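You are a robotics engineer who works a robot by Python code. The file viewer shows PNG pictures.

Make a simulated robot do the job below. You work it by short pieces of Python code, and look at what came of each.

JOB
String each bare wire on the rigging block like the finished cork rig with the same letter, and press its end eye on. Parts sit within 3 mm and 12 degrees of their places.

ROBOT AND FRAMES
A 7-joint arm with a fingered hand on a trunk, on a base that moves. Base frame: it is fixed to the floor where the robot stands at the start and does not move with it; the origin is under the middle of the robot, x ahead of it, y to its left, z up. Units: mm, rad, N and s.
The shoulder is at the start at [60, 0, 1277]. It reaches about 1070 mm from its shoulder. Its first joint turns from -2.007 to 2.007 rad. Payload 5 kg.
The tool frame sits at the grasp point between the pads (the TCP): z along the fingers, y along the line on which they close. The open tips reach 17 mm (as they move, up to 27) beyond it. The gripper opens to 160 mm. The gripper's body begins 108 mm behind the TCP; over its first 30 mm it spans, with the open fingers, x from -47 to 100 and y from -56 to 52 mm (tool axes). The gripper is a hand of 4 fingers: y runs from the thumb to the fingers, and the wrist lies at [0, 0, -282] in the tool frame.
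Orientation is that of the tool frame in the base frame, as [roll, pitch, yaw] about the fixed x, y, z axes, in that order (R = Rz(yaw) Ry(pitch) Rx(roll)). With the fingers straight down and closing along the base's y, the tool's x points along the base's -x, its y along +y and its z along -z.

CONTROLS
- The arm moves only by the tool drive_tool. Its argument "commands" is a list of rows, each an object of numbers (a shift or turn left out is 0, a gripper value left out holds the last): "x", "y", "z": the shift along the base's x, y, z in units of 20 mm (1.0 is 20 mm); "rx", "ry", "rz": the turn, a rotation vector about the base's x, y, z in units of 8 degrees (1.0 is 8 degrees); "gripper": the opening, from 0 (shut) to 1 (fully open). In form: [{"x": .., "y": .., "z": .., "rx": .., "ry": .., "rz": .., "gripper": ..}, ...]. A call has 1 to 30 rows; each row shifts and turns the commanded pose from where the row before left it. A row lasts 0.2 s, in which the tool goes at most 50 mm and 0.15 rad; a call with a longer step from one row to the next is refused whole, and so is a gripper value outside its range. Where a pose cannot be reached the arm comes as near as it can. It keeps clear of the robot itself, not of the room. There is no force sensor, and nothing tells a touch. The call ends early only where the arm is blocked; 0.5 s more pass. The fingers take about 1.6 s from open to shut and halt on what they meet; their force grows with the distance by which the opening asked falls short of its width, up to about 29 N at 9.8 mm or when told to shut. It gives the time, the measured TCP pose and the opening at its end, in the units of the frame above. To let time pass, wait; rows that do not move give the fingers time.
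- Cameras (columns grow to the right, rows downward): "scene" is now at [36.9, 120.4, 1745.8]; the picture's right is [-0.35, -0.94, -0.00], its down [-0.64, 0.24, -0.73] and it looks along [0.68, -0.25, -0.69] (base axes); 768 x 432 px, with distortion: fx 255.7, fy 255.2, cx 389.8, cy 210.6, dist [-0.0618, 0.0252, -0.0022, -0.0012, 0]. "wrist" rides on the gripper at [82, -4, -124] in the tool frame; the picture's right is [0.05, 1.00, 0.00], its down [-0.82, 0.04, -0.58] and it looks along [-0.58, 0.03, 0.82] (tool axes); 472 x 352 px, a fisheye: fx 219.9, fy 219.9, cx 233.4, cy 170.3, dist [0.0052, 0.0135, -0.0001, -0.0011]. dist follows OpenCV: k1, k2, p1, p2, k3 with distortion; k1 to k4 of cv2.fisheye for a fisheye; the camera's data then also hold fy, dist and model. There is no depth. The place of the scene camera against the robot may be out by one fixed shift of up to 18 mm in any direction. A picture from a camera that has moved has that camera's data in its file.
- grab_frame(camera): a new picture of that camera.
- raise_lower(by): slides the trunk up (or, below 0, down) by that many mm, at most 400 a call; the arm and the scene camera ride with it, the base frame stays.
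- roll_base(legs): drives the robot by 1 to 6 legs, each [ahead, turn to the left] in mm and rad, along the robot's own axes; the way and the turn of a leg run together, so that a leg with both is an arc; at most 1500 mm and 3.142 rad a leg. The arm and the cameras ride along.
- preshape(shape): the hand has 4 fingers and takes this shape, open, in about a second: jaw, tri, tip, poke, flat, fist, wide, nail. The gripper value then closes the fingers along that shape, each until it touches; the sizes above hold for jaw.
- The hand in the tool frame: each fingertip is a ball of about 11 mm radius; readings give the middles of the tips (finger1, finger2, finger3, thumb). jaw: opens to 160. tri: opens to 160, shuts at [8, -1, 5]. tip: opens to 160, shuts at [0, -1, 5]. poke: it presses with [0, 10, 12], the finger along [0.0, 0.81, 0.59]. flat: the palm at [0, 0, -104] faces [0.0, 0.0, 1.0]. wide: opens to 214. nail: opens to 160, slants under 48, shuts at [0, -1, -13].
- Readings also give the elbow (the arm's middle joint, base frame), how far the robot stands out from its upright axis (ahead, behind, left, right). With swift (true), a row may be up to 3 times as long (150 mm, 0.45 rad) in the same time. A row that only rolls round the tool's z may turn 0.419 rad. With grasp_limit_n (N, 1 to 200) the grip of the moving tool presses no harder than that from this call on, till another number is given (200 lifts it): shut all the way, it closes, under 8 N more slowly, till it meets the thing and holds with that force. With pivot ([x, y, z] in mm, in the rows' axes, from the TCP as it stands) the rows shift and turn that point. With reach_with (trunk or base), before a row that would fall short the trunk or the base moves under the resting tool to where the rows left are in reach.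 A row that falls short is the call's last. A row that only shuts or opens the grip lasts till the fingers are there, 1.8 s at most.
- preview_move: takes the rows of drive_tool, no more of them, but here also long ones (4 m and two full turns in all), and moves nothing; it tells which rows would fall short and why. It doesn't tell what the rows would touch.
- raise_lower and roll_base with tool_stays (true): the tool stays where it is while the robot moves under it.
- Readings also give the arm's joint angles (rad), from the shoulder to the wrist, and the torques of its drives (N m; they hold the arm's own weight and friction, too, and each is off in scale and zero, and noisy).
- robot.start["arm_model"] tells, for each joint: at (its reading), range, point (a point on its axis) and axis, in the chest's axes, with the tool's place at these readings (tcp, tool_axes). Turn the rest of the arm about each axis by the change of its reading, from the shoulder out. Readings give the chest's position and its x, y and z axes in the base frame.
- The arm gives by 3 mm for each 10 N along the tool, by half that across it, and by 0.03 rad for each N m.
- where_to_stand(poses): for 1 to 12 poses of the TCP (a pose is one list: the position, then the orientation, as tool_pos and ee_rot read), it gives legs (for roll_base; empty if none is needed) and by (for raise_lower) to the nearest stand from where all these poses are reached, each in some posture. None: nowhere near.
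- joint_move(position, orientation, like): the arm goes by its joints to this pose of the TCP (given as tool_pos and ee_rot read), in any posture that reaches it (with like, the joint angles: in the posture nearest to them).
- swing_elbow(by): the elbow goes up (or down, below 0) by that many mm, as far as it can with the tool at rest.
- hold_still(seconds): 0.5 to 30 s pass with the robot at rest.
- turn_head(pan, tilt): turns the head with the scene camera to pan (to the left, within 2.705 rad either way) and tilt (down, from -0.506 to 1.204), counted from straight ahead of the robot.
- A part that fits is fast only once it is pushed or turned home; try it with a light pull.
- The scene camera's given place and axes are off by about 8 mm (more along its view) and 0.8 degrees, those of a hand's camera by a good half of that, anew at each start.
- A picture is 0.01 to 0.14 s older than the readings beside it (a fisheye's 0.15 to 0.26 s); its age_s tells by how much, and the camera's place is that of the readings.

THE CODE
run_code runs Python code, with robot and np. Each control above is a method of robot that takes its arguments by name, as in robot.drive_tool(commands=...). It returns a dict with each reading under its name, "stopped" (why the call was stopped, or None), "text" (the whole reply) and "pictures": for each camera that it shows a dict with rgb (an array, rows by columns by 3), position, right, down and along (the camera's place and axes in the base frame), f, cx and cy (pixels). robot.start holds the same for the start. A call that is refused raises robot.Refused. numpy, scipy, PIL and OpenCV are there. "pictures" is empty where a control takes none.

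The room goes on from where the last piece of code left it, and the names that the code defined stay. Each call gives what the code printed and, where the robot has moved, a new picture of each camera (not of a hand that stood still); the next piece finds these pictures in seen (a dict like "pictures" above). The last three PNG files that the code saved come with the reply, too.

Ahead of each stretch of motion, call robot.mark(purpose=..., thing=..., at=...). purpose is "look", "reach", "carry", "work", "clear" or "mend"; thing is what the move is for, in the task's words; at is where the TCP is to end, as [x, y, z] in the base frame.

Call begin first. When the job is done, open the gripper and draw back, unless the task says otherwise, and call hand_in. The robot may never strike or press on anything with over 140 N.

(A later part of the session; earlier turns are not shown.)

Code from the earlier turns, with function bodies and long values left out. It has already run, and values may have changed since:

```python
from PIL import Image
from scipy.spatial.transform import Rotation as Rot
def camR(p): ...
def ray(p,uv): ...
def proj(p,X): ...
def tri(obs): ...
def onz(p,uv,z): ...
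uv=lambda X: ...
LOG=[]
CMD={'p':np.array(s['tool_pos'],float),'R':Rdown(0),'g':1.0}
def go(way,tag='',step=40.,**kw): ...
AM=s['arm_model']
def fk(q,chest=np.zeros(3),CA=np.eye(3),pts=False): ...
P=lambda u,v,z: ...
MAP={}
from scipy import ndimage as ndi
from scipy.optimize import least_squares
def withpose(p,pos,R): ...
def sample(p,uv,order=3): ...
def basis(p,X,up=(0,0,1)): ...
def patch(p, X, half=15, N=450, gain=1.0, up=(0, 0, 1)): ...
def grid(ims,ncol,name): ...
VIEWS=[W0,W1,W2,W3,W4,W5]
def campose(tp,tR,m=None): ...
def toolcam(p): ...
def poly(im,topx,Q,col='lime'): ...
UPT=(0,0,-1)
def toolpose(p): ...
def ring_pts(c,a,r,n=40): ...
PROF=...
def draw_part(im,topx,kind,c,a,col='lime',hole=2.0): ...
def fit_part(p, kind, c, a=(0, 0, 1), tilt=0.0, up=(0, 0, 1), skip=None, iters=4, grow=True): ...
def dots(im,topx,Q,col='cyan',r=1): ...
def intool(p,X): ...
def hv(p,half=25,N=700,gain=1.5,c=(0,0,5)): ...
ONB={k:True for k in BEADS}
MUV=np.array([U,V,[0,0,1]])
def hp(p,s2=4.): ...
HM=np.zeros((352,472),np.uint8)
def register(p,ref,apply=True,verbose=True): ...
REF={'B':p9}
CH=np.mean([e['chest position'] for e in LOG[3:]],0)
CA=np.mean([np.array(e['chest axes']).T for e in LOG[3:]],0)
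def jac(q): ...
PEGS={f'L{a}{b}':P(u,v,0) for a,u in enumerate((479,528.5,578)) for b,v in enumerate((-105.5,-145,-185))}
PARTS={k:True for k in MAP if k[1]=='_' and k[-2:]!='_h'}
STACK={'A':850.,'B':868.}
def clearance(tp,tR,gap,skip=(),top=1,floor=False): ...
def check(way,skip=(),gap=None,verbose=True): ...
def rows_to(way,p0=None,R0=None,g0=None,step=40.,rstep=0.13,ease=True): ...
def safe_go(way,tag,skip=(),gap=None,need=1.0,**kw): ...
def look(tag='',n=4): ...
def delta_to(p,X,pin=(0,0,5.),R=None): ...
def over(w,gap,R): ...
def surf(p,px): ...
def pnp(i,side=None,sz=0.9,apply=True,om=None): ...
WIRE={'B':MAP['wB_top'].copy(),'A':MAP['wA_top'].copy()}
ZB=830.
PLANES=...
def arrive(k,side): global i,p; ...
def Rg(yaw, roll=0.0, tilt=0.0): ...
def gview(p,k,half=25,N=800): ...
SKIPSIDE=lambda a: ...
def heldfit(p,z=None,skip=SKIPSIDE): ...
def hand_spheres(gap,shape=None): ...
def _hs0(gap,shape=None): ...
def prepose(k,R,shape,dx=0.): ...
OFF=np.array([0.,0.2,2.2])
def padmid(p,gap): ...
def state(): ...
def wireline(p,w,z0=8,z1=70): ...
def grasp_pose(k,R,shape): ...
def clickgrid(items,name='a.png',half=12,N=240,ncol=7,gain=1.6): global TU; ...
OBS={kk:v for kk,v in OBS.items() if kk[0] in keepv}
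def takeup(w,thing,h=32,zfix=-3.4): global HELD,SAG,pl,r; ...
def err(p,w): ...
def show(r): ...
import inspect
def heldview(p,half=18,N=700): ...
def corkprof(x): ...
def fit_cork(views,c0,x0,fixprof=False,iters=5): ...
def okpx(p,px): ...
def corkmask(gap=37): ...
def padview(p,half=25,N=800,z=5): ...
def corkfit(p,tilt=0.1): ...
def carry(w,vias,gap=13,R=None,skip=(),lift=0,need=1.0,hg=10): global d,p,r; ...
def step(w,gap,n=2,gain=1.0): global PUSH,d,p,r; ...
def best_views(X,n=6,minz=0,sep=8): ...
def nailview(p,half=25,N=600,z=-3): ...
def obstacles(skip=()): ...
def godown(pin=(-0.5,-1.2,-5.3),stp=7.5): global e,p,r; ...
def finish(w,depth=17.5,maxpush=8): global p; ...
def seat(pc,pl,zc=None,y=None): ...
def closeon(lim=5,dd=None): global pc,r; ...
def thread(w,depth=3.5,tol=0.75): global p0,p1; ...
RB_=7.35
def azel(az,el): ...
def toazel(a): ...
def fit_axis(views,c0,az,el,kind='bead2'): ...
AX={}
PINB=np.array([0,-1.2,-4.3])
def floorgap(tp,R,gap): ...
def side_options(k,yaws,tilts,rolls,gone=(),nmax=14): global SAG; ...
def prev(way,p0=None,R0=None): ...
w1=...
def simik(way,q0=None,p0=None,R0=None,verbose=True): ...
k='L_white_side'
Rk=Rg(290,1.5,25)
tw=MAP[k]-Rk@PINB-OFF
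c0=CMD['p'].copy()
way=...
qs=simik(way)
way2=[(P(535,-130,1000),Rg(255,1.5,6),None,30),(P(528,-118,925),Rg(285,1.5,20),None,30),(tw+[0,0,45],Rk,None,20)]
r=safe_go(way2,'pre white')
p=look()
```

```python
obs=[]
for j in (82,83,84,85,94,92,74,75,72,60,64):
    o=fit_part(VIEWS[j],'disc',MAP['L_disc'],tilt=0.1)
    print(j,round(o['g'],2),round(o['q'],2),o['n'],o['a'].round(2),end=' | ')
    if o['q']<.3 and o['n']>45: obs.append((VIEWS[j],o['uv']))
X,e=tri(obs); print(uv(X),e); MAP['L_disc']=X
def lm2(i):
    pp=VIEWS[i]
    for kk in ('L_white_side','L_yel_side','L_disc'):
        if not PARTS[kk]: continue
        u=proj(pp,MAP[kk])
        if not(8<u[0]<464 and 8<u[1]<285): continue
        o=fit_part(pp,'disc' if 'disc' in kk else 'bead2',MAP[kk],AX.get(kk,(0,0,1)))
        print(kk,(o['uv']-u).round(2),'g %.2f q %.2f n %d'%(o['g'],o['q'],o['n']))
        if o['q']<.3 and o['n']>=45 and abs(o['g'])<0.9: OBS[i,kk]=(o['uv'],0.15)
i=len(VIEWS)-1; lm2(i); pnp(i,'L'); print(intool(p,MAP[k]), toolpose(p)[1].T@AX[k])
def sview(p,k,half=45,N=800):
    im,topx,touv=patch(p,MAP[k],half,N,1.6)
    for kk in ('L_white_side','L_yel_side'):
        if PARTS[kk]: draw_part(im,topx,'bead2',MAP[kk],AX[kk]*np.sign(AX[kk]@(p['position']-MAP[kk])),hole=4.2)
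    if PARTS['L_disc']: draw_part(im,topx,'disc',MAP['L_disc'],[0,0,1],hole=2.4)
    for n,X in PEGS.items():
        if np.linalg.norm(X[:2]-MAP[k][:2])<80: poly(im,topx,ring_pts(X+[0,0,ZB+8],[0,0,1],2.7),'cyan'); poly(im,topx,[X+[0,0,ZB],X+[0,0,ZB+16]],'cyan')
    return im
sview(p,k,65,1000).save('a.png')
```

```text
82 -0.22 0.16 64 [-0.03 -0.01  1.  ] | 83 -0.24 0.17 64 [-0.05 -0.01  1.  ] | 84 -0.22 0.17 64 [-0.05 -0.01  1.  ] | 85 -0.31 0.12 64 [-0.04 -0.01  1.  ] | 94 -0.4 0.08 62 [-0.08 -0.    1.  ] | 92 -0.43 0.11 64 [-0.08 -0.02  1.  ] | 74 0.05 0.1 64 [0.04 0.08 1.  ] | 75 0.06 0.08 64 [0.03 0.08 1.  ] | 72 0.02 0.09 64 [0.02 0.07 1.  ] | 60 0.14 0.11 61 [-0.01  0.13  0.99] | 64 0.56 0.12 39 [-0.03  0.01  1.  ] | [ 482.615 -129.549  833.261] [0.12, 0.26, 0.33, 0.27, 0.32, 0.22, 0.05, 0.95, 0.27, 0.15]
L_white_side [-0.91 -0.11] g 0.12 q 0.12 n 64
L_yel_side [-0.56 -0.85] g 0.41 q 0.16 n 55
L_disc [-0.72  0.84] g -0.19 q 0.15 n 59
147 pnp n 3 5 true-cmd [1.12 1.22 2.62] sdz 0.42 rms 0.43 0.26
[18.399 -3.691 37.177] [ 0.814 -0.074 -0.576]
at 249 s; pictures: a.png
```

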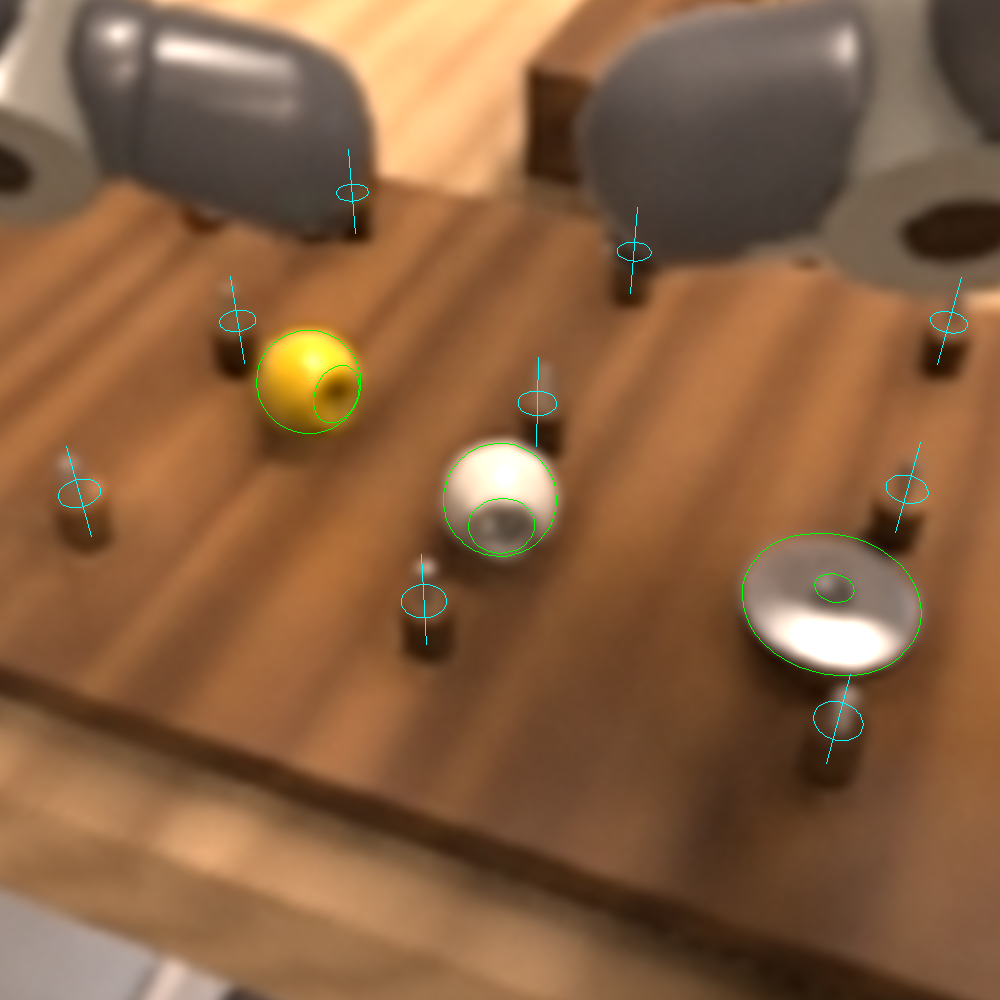

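```python
PB=np.array([0,-1.0,-4.3])
d=delta_to(p,MAP[k],PB); r=go([(CMD['p']+d+[0,0,10],None,None,12)],'down'); p=look(); i=len(VIEWS)-1; lm2(i); pnp(i,'L'); state()
o=fit_part(p,'bead2',MAP[k],AX[k]); X=onz(p,o['uv'],MAP[k][2]); print(uv(X)); d=delta_to(p,X,PB)
grid([sview(p,k,60,800),nailview(p,25,800,-12)],2,'a.png')
```

```text
part in tool [18.4  -3.69 37.18] move [ -1.32  -1.06 -45.42]
t 249.7 gap 20.8 stopped None log 167
view 148 meas-cmd [1.3 1.9 1.8] [-0.1  0.4 -3.8]
L_white_side [-0.76 -0.08] g 0.13 q 0.20 n 60
L_yel_side [ 1.31 -1.54] g -0.13 q 0.33 n 20
L_disc [-0.47  0.45] g -0.55 q 0.39 n 59
148 pnp n 1 3 true-cmd [1.24 0.96 2.31] sdz 0.54 rms 0.03 0.09
tcp [ 494.3 -225.2  843.2] tq [-25.6, -5.2, -0.37, 0.59] tips [0.0, 21.1, -12.2] [0.0, -22.8, -13.7]
[ 526.134 -126.22   837.4  ]
part in tool [ 4.31 -1.3   4.37] move [-0.09  0.23 -9.69]
at 250 s; pictures: scene, wrist, a.png
```

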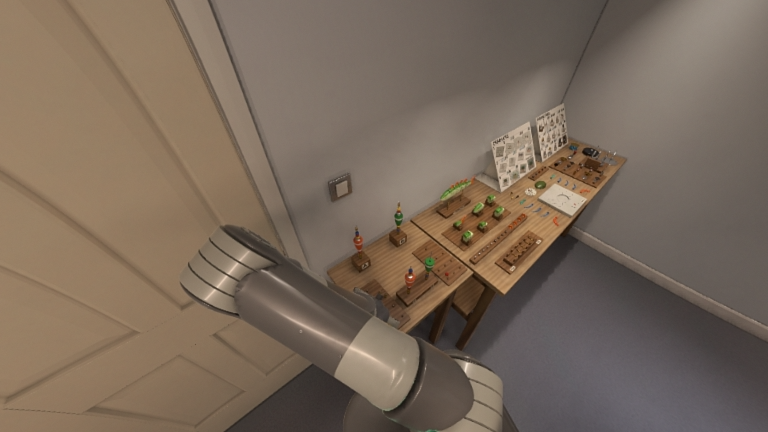

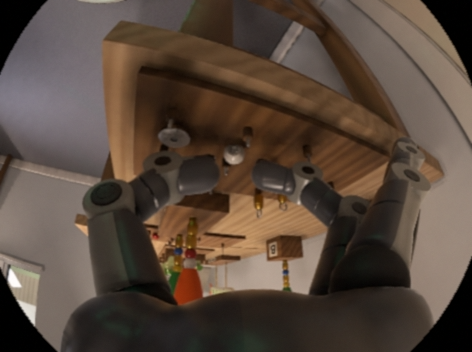

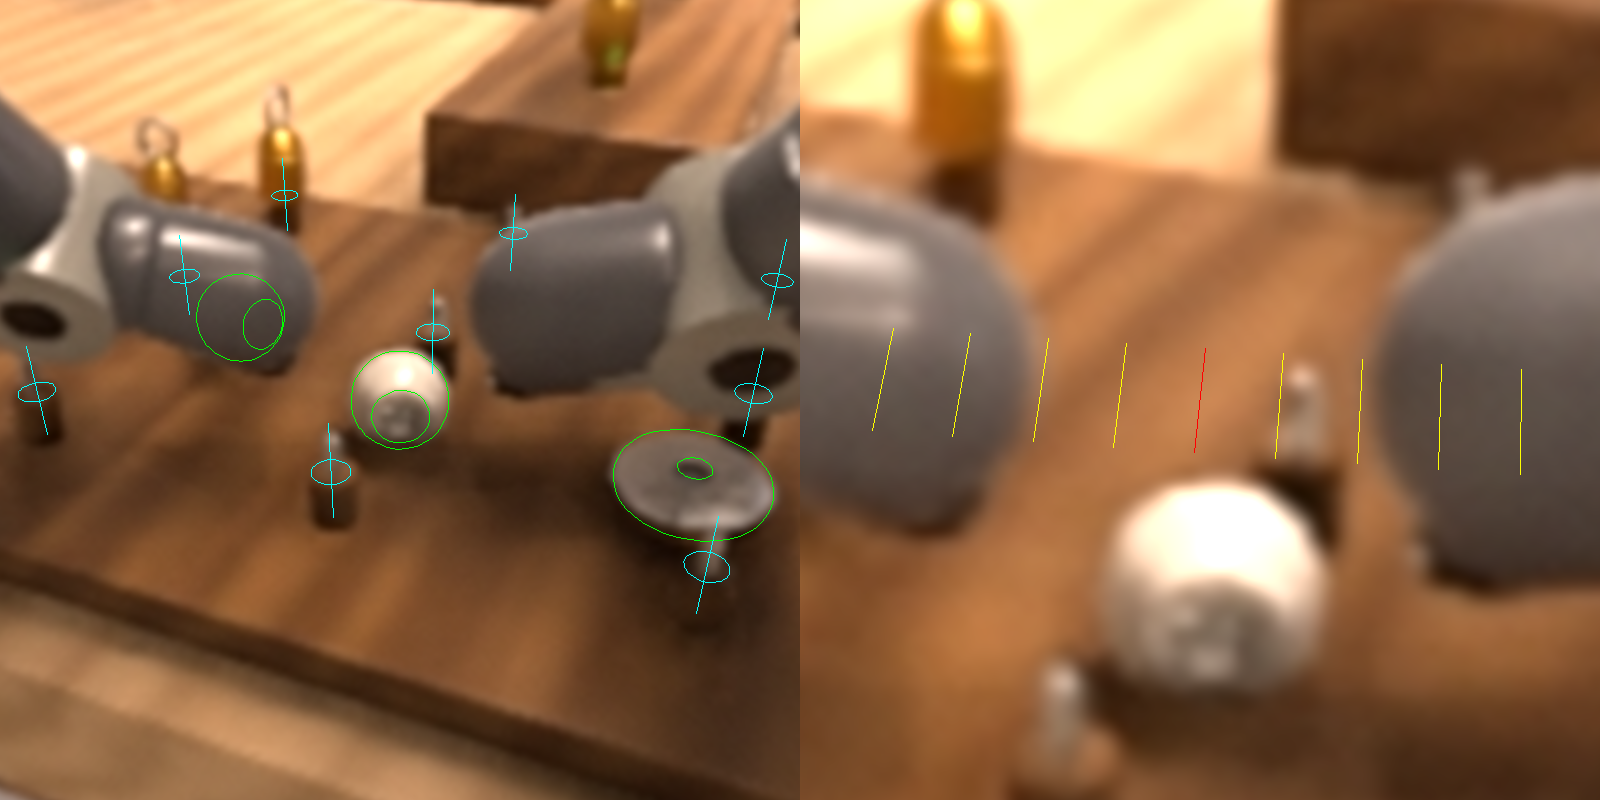

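```python
r=go([(CMD['p']+d,None,None,5)],'down'); p=look(); i=len(VIEWS)-1; lm2(i); pnp(i,'L'); state()
o=fit_part(p,'bead2',MAP[k],AX[k]); X=onz(p,o['uv'],MAP[k][2]); print(uv(X),o['g']); d=delta_to(p,X,PB)
grid([sview(p,k,60,800),nailview(p,25,800,-4.3)],2,'a.png')
```

```text
t 250.5 gap 20.8 stopped None log 168
view 149 meas-cmd [0.3 1.7 1.6] [ 1.5  1.8 -4.8]
L_white_side [-2.19 -1.64] g 0.45 q 0.14 n 56
L_yel_side [1.14 1.7 ] g -0.09 q 0.37 n 35
L_disc [-2.17 -0.28] g -0.40 q 0.31 n 51
149 pnp n 1 3 true-cmd [1.89 0.23 2.97] sdz 0.51 rms 0.05 0.34
tcp [ 494.8 -225.7  834.2] tq [-25.55, -5.03, -0.46, 0.77] tips [0.0, 21.1, -12.2] [0.0, -22.8, -13.7]
[ 526.152 -126.193  837.4  ] 0.4197616175620089
part in tool [ 1.06 -1.52 -4.07] move [-0.64  0.77 -0.67]
at 250 s; pictures: scene, wrist, a.png
```

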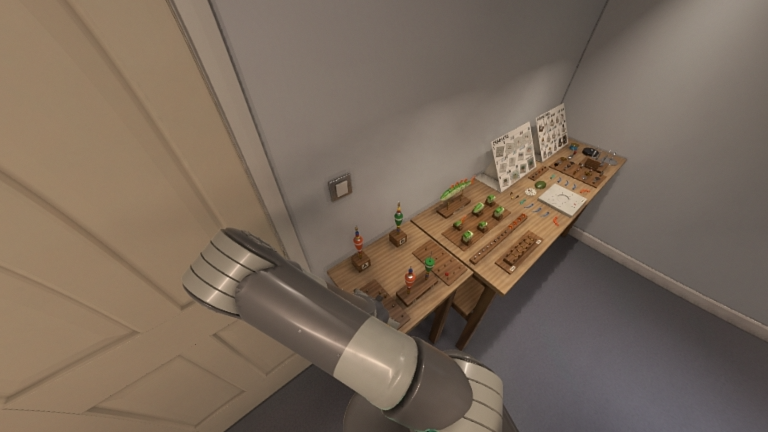

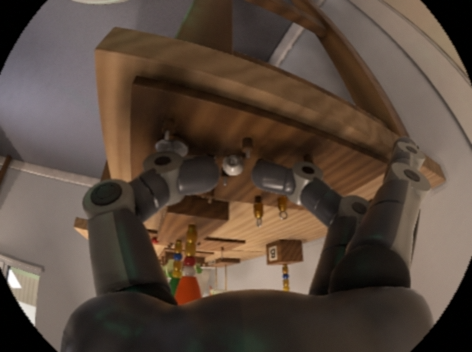

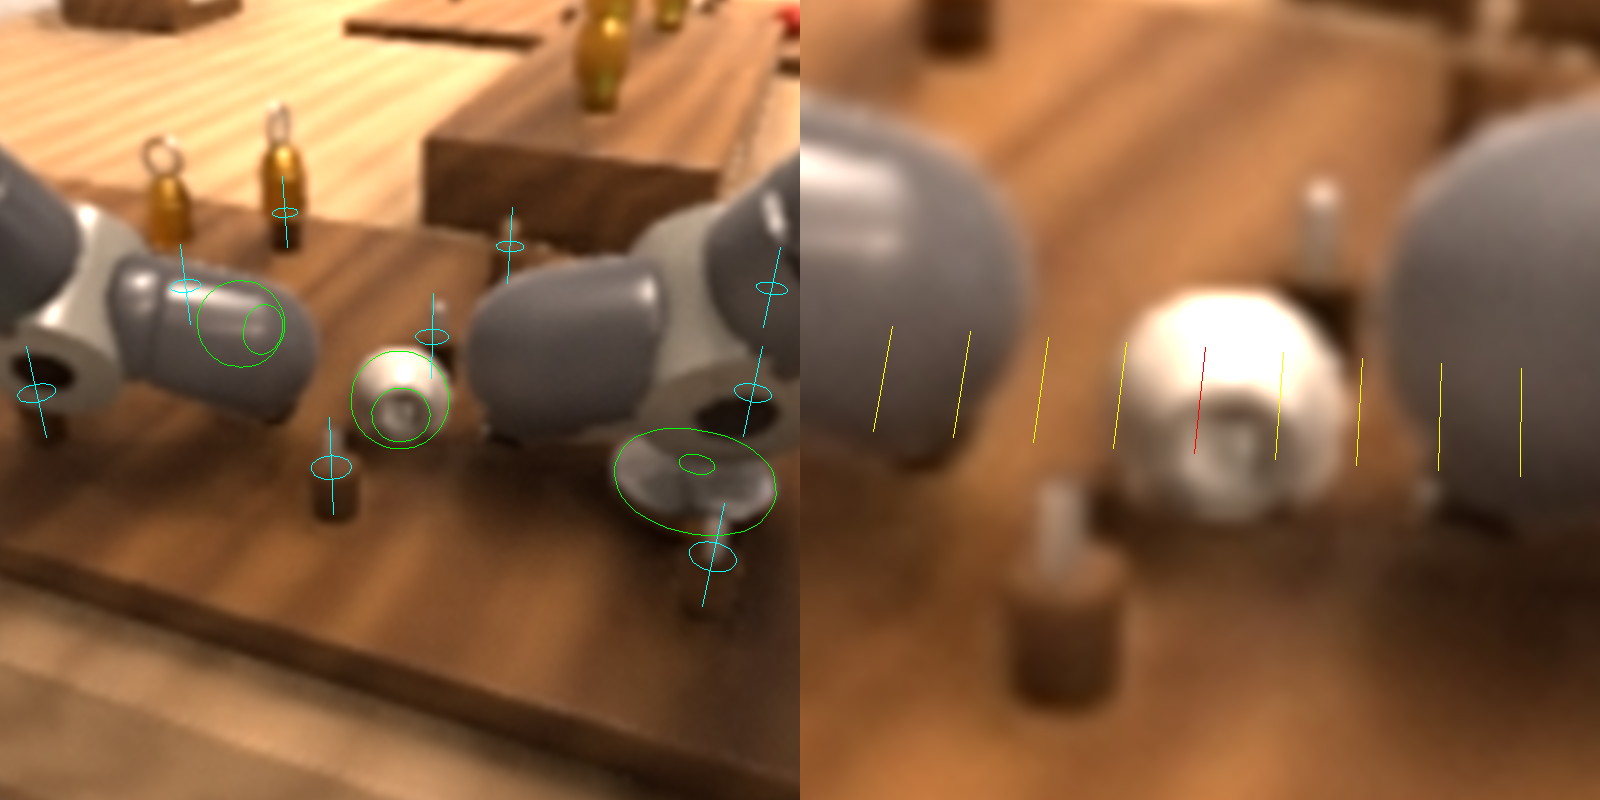

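```python
t=CMD['p']+0.8*d; r=go([(t,None,None,5),(t,None,0.0,5)],'grip',grasp_limit_n=5)
pc=look(); p=pc; i=len(VIEWS)-1; lm2(i); pnp(i,'L'); state()
PROF['bead2']=[(z,np.sqrt(RB_**2-z*z)) for z in np.linspace(-6,6,15)]
HELD=dict(kind='bead2',c=intool(pc,MAP[k]),a=toolpose(pc)[1].T@AX[k]); print(HELD)
def heldview(p,half=18,N=700,gain=1.8):
    q,im,topx,touv=hv(p,half,N,gain,c=HELD['c']); draw_part(im,topx,HELD['kind'],HELD['c'],HELD['a'],hole=4.2 if HELD['kind']=='bead2' else 2.5); return im,topx,touv
grid([sview(p,k,60,700),heldview(pc,15,700,1.5)[0]],2,'a.png')
```

```text
t 252.0 gap 7.3 stopped None log 169
view 150 meas-cmd [1.6 1.6 1.4] [ 0.4  0.2 -3.9]
L_white_side [-2.14  0.59] g 0.20 q 0.24 n 49
L_yel_side [-0.94 -1.68] g 1.24 q 0.30 n 23
L_disc [-1.26  2.77] g 0.23 q 0.20 n 38
150 pnp n 1 3 true-cmd [2.1  1.47 1.94] sdz 0.50 rms 0.07 0.19
tcp [ 494.5 -223.9  832.6] tq [-25.88, -5.23, -0.66, 0.55] tips [-0.2, 12.3, -12.6] [1.0, -16.7, -13.4]
{'kind': 'bead2', 'c': array([-1.303, -1.528, -4.696]), 'a': array([ 0.814, -0.073, -0.577])}
at 252 s; pictures: scene, wrist, a.png
```

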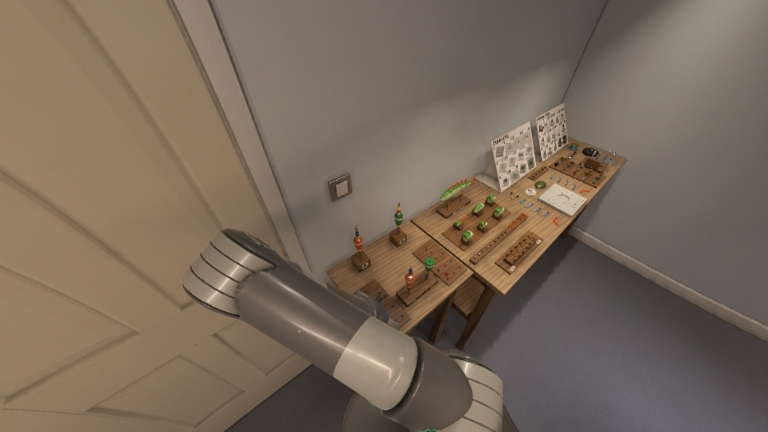

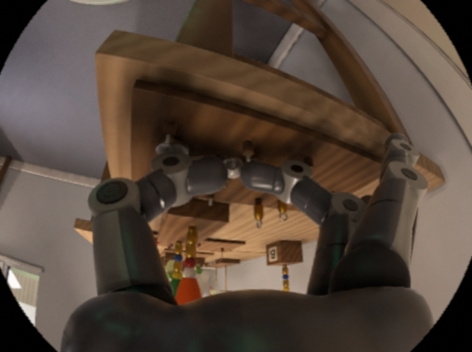

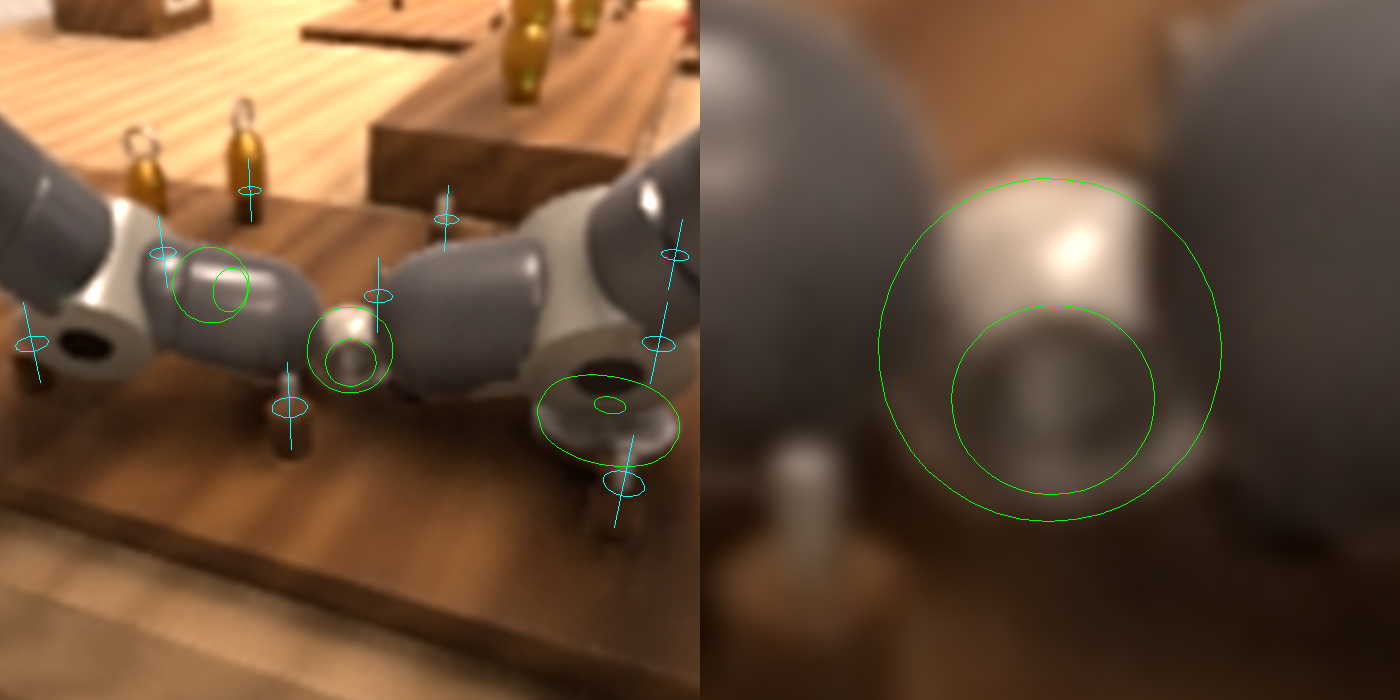

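```python
SAG=True; PARTS[k]=False; ONB[k]=False
robot.mark(purpose='carry',thing='white bead for wire B',at=list(WIRE['B']+[0,0,15]))
r=go([(CMD['p']+[0,0,32],None,0,8)],'lift'); pl=look(); print(r['fingertips']); heldfit(pl)
grid([heldview(pl,15,700,2.0)[0],hv(pl,15,700,2.0,c=HELD['c'])[1]],2,'a.png')
```

```text
t 253.3 gap 6.7 stopped None log 170
view 151 meas-cmd [0.9 2.2 1.5] [ 2.1  0.1 -2.8]
[[30.0, 100.4, 2.4], [-0.2, 12.3, -12.6], [-30.5, 101.1, 2.1], [1.0, -16.7, -13.4]]
held fit [-1.3 -0.6 -4.7] g -0.36 q 0.26 n 27
at 253 s; pictures: scene, wrist, a.png
```

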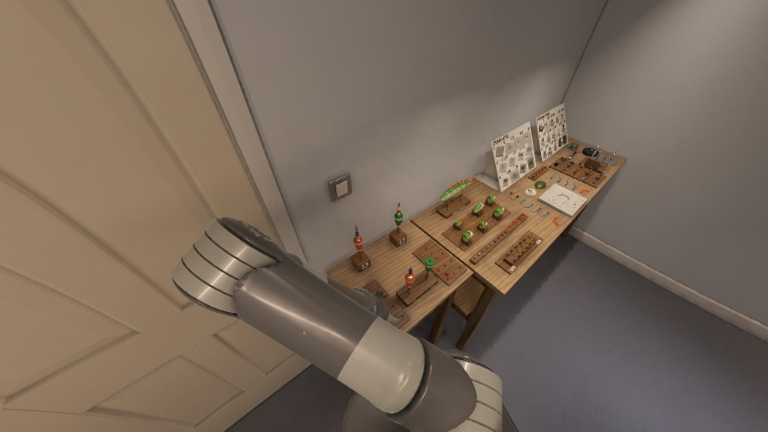

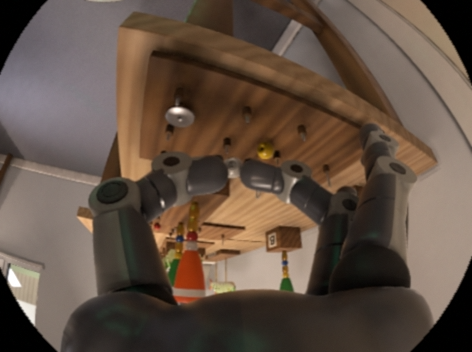

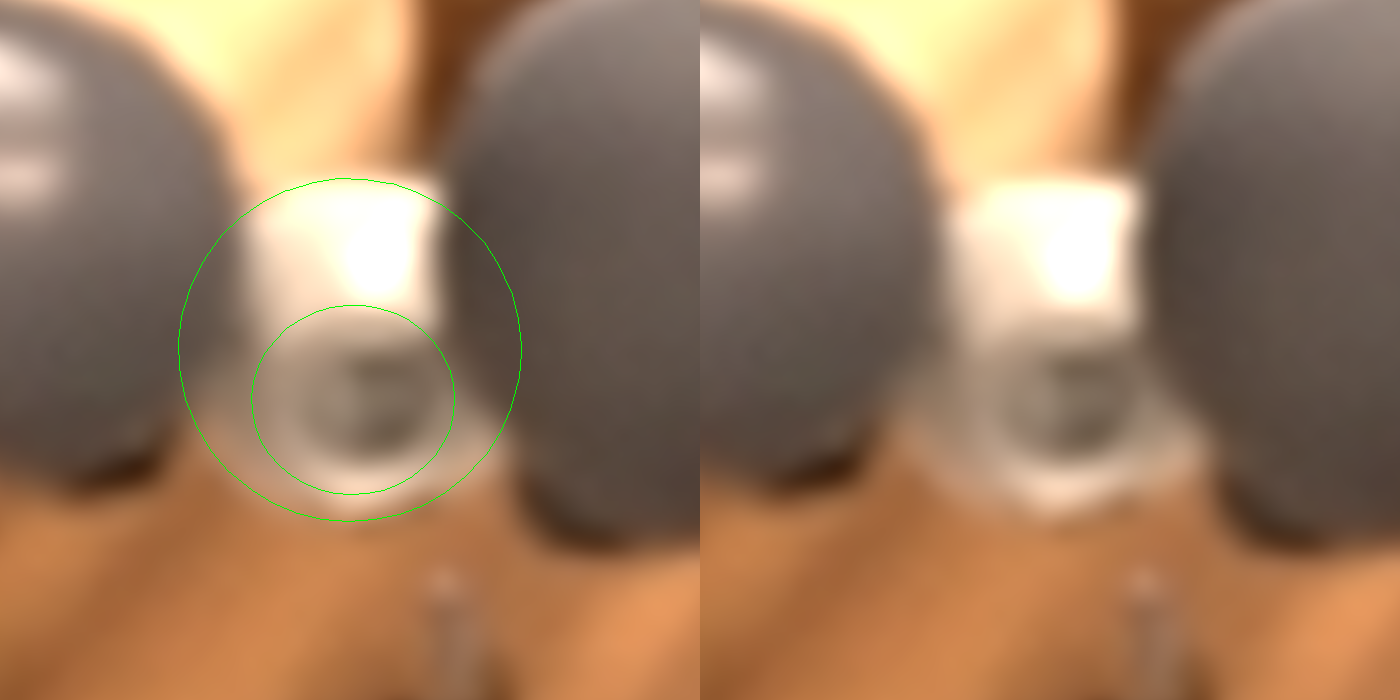

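```python
a=np.array([0.814,-0.10,-0.577]); HELD['a']=a/np.linalg.norm(a); HELD['c']=np.array([-1.2,-1.5,-4.6])
def upright(yaw):
    a=HELD['a']; R=Rg(yaw,0,-np.degrees(np.arctan2(a[0],-a[2]))); b=R@a; ax=np.cross(b,[0,0,1.]); return Rot.from_rotvec(ax/np.linalg.norm(ax)*np.arccos(b[2])).as_matrix()@R
RB=upright(240); t=over('B',22,RB)
way=[(P(528,-132,975),Rg(285,1.5,12),0,38),(P(535,-185,1070),Rg(272,1,-10),0,36),(P(535,-280,1088),Rg(252,0,-38),0,30),(t+[0,0,14]+P(0,3,0),RB,0,26),(t,RB,0,7)]
print(len(rows_to(way)[0])); simik(way+[(t-[0,0,42],RB)]); print(check(way+[(t-[0,0,42],RB,0)],skip=['wireB'],gap=8)); print(prev(way+[(t-[0,0,42],RB)])['text'][:100])
```

```text
18
[-0.51  0.44 -0.38  2.46 -0.2   0.2  -0.3 ] elbow [ 370.   -1. 1613.] wrist [ 505.  -78. 1250.]
[ 0.2   0.29 -0.02  2.21  0.01  0.86 -0.98] elbow [ 302.  -99. 1638.] wrist [ 532. -234. 1347.]
[ 0.6   0.56 -0.04  1.89  0.18  1.42 -1.4 ] elbow [ 320. -214. 1586.] wrist [ 483. -445. 1310.]
[ 0.79  0.85 -0.02  1.6   0.17  1.76 -1.48] elbow [ 317. -308. 1505.] wrist [ 437. -563. 1229.]
[ 0.79  0.88 -0.03  1.59  0.18  1.75 -1.48] elbow [ 320. -314. 1496.] wrist [ 437. -566. 1215.]
[ 0.79  0.96 -0.03  1.56  0.21  1.69 -1.5 ] elbow [ 328. -328. 1469.] wrist [ 437. -566. 1173.]
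clear [(15.4, 'pegL_cork', 'spare'), (78.6, 'wireA', 'thumb'), (55.1, 'wireA', 'thumb'), (62.7, 'wireA', 'thumb'), (74.4, 'corkB', 'finger'), (33.4, 'corkB', 'finger')]
15.4
every row is in reach
fingertips at the last pose, as now bent (base frame): [[550.0, -503.0, 1025.0
at 253 s; pictures: scene, wrist
```

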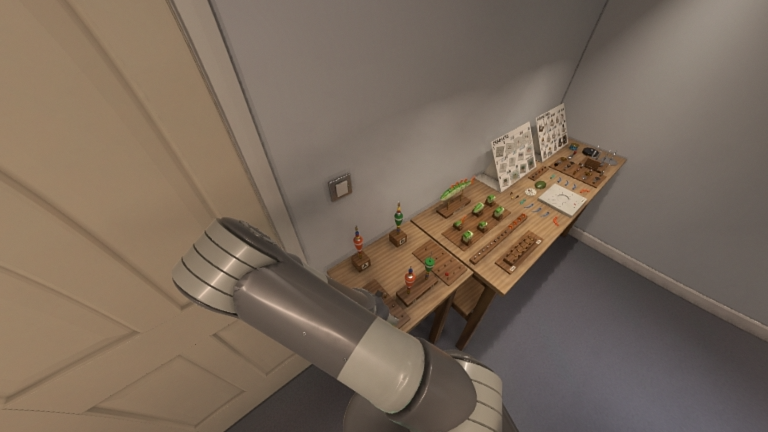

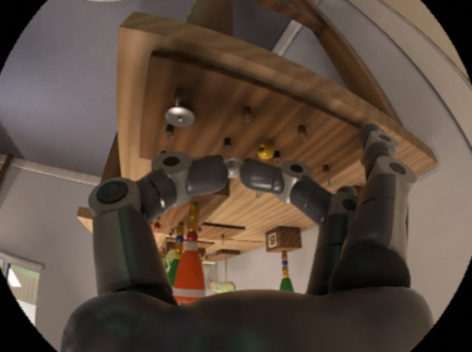

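```python
r=safe_go(way,'over B',gap=8); p=look(); print(r['joint angles']); register(p,REF['B']); d=err(p,'B')
def tview(p,w,half=22,N=800,gain=1.5):
    W=WIRE[w]; tp,tR=toolpose(p); q=toolcam(p); dn=tR.T@np.array([0,0,-1.]); b=HELD['c']-HELD['a']*PROF[HELD['kind']][-1][0]
    h=(tp+tR@b)[2]-W[2]; goal=b+dn*h
    im,topx,touv=patch(q,HELD['c']+dn*6,half,N,gain,up=UPT); draw_part(im,topx,HELD['kind'],HELD['c'],HELD['a'],hole=3)
    dots(im,topx,[goal],'blue',2); dots(im,topx,[goal+dn*k_ for k_ in (10,20,30,40,50,60)],'blue',1); dots(im,topx,[intool(p,W)],'red',2)
    print('gap',round(h,2),'goal px',topx(goal)[0].round(0),'wire px',topx(intool(p,W))[0].round(0))
    def corr(x,y):
        X=onz(p,touv(x,y),W[2]); print('seen tip - model tip',(X-W).round(2)); return X
    return im,corr
im,corr=tview(p,'B',24,800); grid([im,patch(toolcam(p),HELD['c']+toolpose(p)[1].T@[0,0,-6.],24,800,1.5,up=UPT)[0]],2,'a.png')
```

```text
clear [(15.4, 'pegL_cork', 'spare'), (78.6, 'wireA', 'thumb'), (55.1, 'wireA', 'thumb'), (36.4, 'wireB', 'finger'), (24.5, 'wireB', 'finger')]
t 257.3 gap 6.2 stopped None log 171
view 152 meas-cmd [0.8 0.6 1.4] [ 1.3  0.1 -1.2]
[0.695, 0.878, -0.157, 1.585, 0.222, 1.82, -1.559]
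reg n 54 corr 0.80 true-cmd [17.208 78.617  9.421] [-0.251  0.03   0.059]
wire-bore [-17.28 -77.25 -30.13] tool [-74.2   32.01 -25.36]
gap 30.13 goal px [420. 325.] wire px [ -16. -747.]
at 257 s; pictures: scene, wrist, a.png
```

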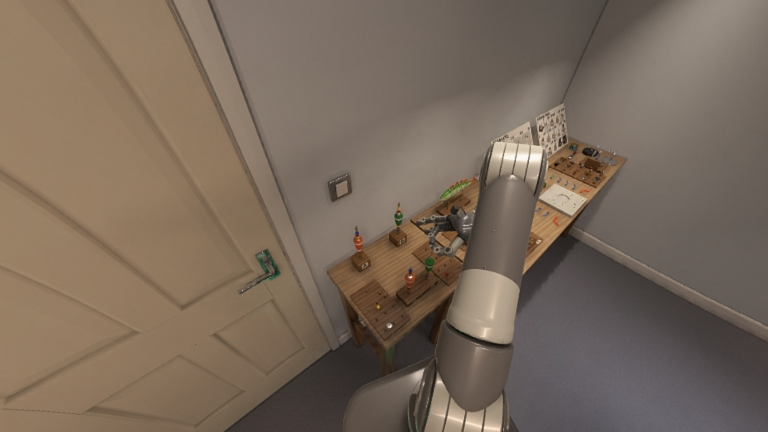

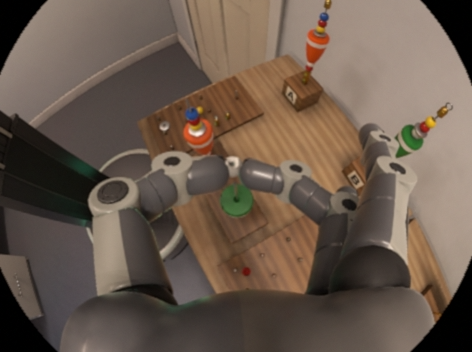

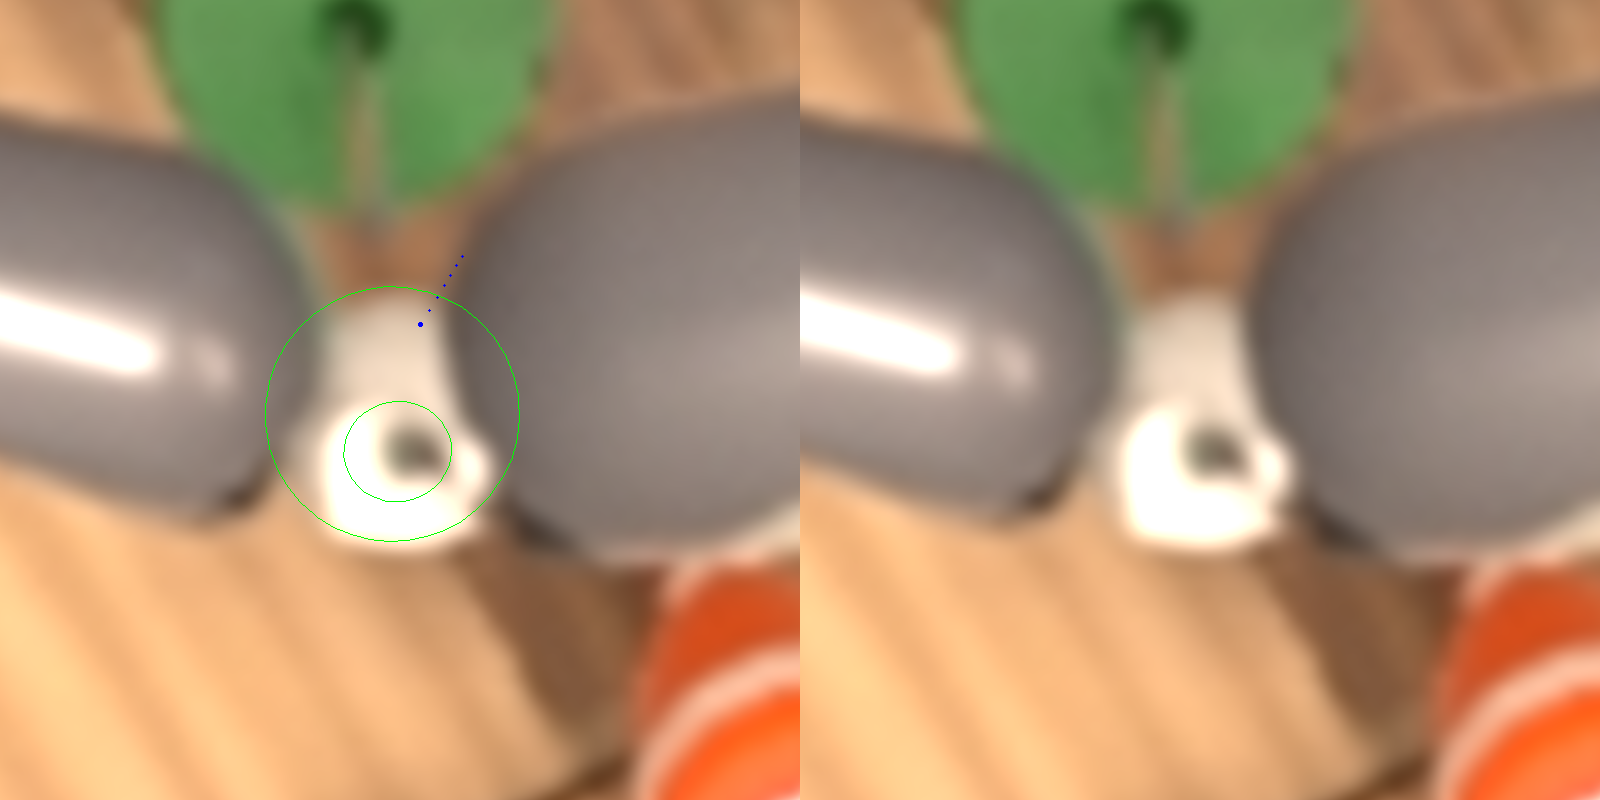

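```python
def toprior(p):
    pos,R=campose(*p['prior']); p['position']=pos; p['right'],p['down'],p['along']=R.T
toprior(p)
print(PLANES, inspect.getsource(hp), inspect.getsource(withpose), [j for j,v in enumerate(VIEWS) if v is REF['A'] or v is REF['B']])
def handmask(p,gap,shape,extra=()):
    q=toolcam(p); gx,gy=np.meshgrid(np.arange(472),np.arange(352)); d=ray(q,np.c_[gx.ravel(),gy.ravel()]); m=np.zeros(len(d),bool)
    S=hand_spheres(gap,shape)
    for s in [s for s in S if s[4]<3]+[np.r_[X,rr,0] for X,rr in extra]:
        e=s[:3]-q['position']; D=np.linalg.norm(e); m|=(d@e/D)>np.cos(np.arcsin(min(1,(s[3]+2.5)/D))+4/220)
    m=m.reshape(352,472); m[283:]=True; return m
HM2=handmask(p,7,'nail',[(HELD['c'],8)])
a=p['rgb'].copy(); a[HM2]//=2; b=p['rgb'].copy(); b[HM>0]//=2
grid([Image.fromarray(x).resize((944,704)) for x in (a,b)],2,'a.png')
im,corr=tview(p,'B',24,800); im.save('b.png')
```

```text
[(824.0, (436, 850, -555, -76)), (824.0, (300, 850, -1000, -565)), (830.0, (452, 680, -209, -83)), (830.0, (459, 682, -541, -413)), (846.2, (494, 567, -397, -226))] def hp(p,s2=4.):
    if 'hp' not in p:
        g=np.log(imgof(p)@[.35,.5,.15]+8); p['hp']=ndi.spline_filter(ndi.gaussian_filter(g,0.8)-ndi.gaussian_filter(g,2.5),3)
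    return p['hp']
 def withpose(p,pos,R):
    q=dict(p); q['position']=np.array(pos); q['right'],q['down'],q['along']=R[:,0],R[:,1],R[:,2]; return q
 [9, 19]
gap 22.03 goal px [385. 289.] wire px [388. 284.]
at 257 s; pictures: a.png, b.png
```

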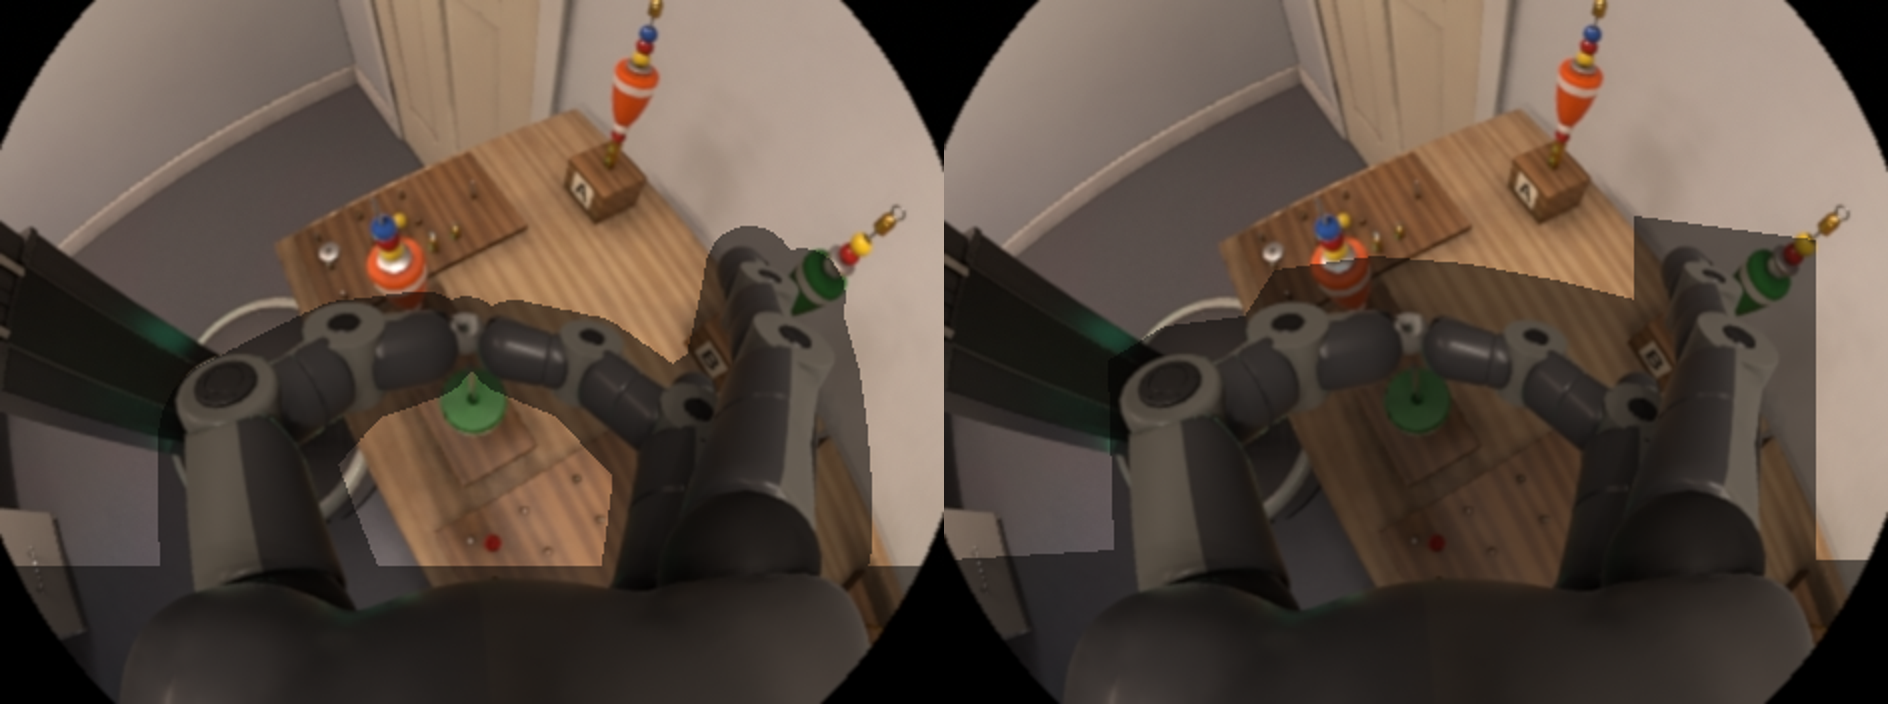

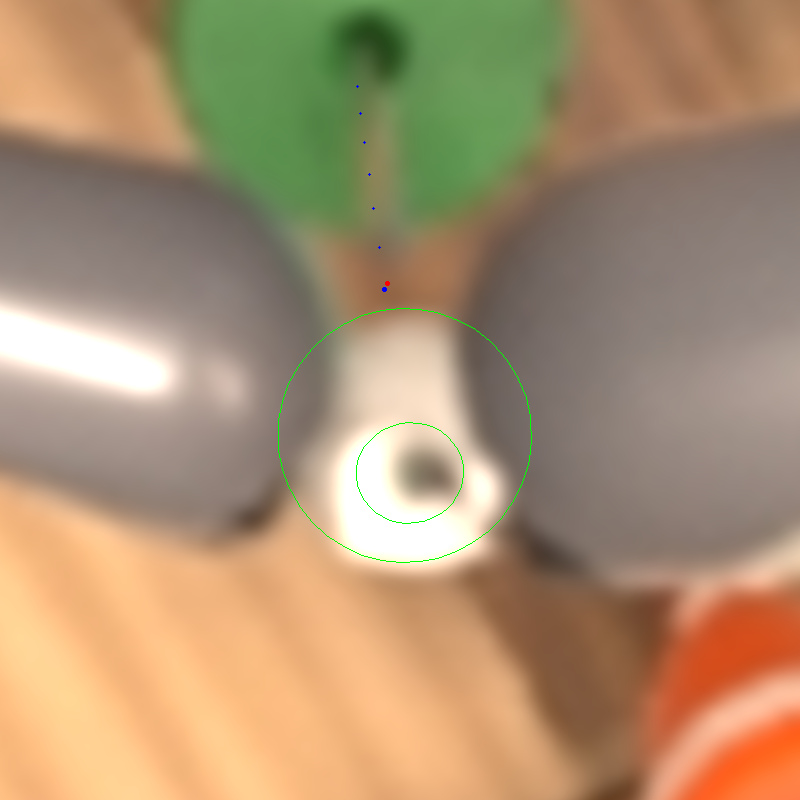

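```python
def okpx2(p,px):
    hm=p['hm']; ix=np.clip(np.nan_to_num(px).round().astype(int),0,[471,351])
    m=(px[:,0]>8)&(px[:,0]<464)&(px[:,1]>6)&(px[:,1]<345)&(~hm[ix[:,1],ix[:,0]])&(np.hypot(px[:,0]-233,px[:,1]-170)<225)
    d=ray(p,px); o=p['position']; obst=[(MAP[k_],10) for k_ in MAP if k_[1]=='_' and 'cork' not in k_ and k_[-2:]!='_h' and p['parts'].get(k_,False)]
    for k_ in('R_cork','L_cork'):
        obst+=[(MAP[k_]-[0,0,z],rr) for z,rr in ((8,22),(25,19),(42,14),(55,10))] if p['parts'][k_] else [(MAP[k_]-[0,0,z],3) for z in range(25,70,8)]
    for w in 'AB':
        W=WIRE[w]; obst+=[(np.r_[W[:2],z],2 if z>p['stack'][w] else 8) for z in range(850,1035,6)]
        if p['stack'][w]>960: obst+=[(np.r_[W[:2],z],rr) for z,rr in ((959,22),(942,19),(925,14))]
    obst+=[(np.r_[MAP[k_][:2],z],50 if z<890 else 22) for k_ in('eyeA','eyeB') for z in range(840,1070,20)]
    for X,rr in obst:
        e=X-o; D=np.linalg.norm(e); m&=(d@e/D)<np.cos(rr/D+3.5/220)
    w=surf(p,px)@MUV.T; m&=~((w[:,1]<-590)); m&=np.isfinite(w[:,0]); return m
def prep(p,gap,shape,held,parts=None,stack=None):
    global SAG
    s=SAG; SAG=True; p['hm']=handmask(p,gap,shape,held); SAG=s; p['parts']=dict(PARTS if parts is None else parts); p['stack']=dict(STACK if stack is None else stack)
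ALLP={k_:True for k_ in PARTS}
prep(VIEWS[9],10,'tip',[((0,0,5),12)],ALLP,{'A':850,'B':850}); prep(VIEWS[19],12,'tip',[((0,0,5),12)],ALLP,{'A':850,'B':865}); prep(VIEWS[8],10,'tip',[((0,0,5),12)],ALLP,{'A':850,'B':850})
now=dict(PARTS); now['L_white_side']=True; now['R_blue_f']=True
prep(VIEWS[142],8,'nail',[((0,0,-4),9)],now,{'A':996,'B':967}); prep(VIEWS[131],8,'nail',[((0,0,-4),9)],now,{'A':984,'B':967})
_RC={}
def refpts(j):
    if j not in _RC:
        ref=VIEWS[j]; gx,gy=np.meshgrid(np.arange(8,465,1.5),np.arange(6,283,1.5)); px=np.c_[gx.ravel(),gy.ravel()]; px=px[okpx2(ref,px)]
        _RC[j]=(surf(ref,px),ndi.map_coordinates(hp(ref),[px[:,1],px[:,0]],order=3,prefilter=False))
    return _RC[j]
def register2(p,refs,verbose=True,apply=True,x0=None,wr=0.0):
    X=np.vstack([refpts(j)[0] for j in refs]); A=np.concatenate([refpts(j)[1] for j in refs]); m=okpx2(p,proj(p,X)); X=X[m]; A=A[m]
    H=hp(p); R0=camR(p); c0=p['position'].copy(); cam=lambda x:withpose(p,c0+x[:3],Rot.from_rotvec(x[3:6]/300).as_matrix()@R0)
    def f(x):
        u=proj(cam(x),X); return ndi.map_coordinates(H,[u[:,1],u[:,0]],order=3,prefilter=False,mode='nearest')-A
    o=least_squares(f,np.zeros(6),loss='cauchy',f_scale=0.006,jac='2-point'); c=cam(o.x); cc=np.corrcoef(A,A+f(o.x))[0,1]
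    if apply:
        for k_ in ('position','right','down','along'): p[k_]=c[k_]
    tp,tR=toolpose(c)
    if verbose: print('reg',refs,'n',len(X),'corr %.2f'%cc,'true-cmd',(tp-p['cmd'][0]).round(2),(Rot.from_matrix(tR@p['cmd'][1].T).as_rotvec()*1e3).round(1))
    return c
prep(p,7,'nail',[(HELD['c'],8)])
for refs in ([9],[19],[8],[142],[9,19,8,142]):
    c=register2(p,refs,apply=False); tview(c,'B',24,800)
```

```text
reg [9] n 4371 corr 0.82 true-cmd [2.71 1.33 1.2 ] [-1.6  0.6 -3.9]
gap 21.0 goal px [386. 294.] wire px [407. 258.]
reg [19] n 4258 corr 0.62 true-cmd [ 4.34 -0.72  2.34] [ 5.2  8.6 -2.6]
gap 22.16 goal px [383. 289.] wire px [441. 261.]
reg [8] n 5539 corr 0.81 true-cmd [2.28 0.69 1.83] [ 1.5 -1.4 -4.3]
gap 21.62 goal px [385. 291.] wire px [407. 265.]
reg [142] n 4286 corr 0.62 true-cmd [ 4.81 -1.07  2.11] [ 6.8 10.2 -2. ]
gap 21.93 goal px [383. 290.] wire px [449. 261.]
reg [9, 19, 8, 142] n 18454 corr 0.70 true-cmd [2.54 1.03 2.22] [-0.6  0.3 -2.9]
gap 22.02 goal px [385. 290.] wire px [407. 258.]
at 257 s; pictures: none, as the robot has not moved
```

```python
p=look(n=16); prep(p,7,'nail',[(HELD['c'],8)]); register2(p,[9,8])
def enh(p,X,half,N=700,up=None):
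    q=toolcam(p); d_,D,e1,e2=basis(q,np.array(X,float),UPT); g=(np.arange(N)+.5)/N*2*half-half
    Q=np.array(X)+g[None,:,None]*e1-g[:,None,None]*e2; a=sample(q,proj(q,Q.reshape(-1,3))).reshape(N,N,3)
    b=np.log(a[...,2]+4)-np.log(a[...,0]+4); lo,hi=np.percentile(b,[1,99]); l=a@[.3,.55,.15]; l0,l1=np.percentile(l,[1,99])
    return Image.fromarray(np.clip((b-lo)/(hi-lo)*255,0,255).astype(np.uint8)).convert('RGB'),Image.fromarray(np.clip((l-l0)/(l1-l0)*255,0,255).astype(np.uint8)).convert('RGB')
Xw=intool(p,WIRE['B']); q=toolcam(p)
im,topx,touv=patch(q,Xw,9,540,1.8,up=UPT); e1_,e2_=enh(p,Xw,9,540)
for x in (im,e1_,e2_): dots(x,topx,[Xw],'red',2); dots(x,topx,[intool(p,WIRE['B']-[0,0,z]) for z in (10,20,30)],'red',1)
im2,topx2,touv2=heldview(p,10,540,0.95); f1,f2=enh(p,HELD['c'],10,540)
for x in (f1,f2): draw_part(x,topx2,'bead2',HELD['c'],HELD['a'],hole=4.2)
grid([im,e1_,e2_,im2,f1,f2],3,'a.png')
```

```text
view 153 meas-cmd [0.8 0.6 1.4] [ 1.3  0.1 -1.2]
reg [9, 8] n 9910 corr 0.81 true-cmd [2.22 1.53 1.73] [-2.6 -1.6 -4.4]
at 257 s; pictures: a.png
```

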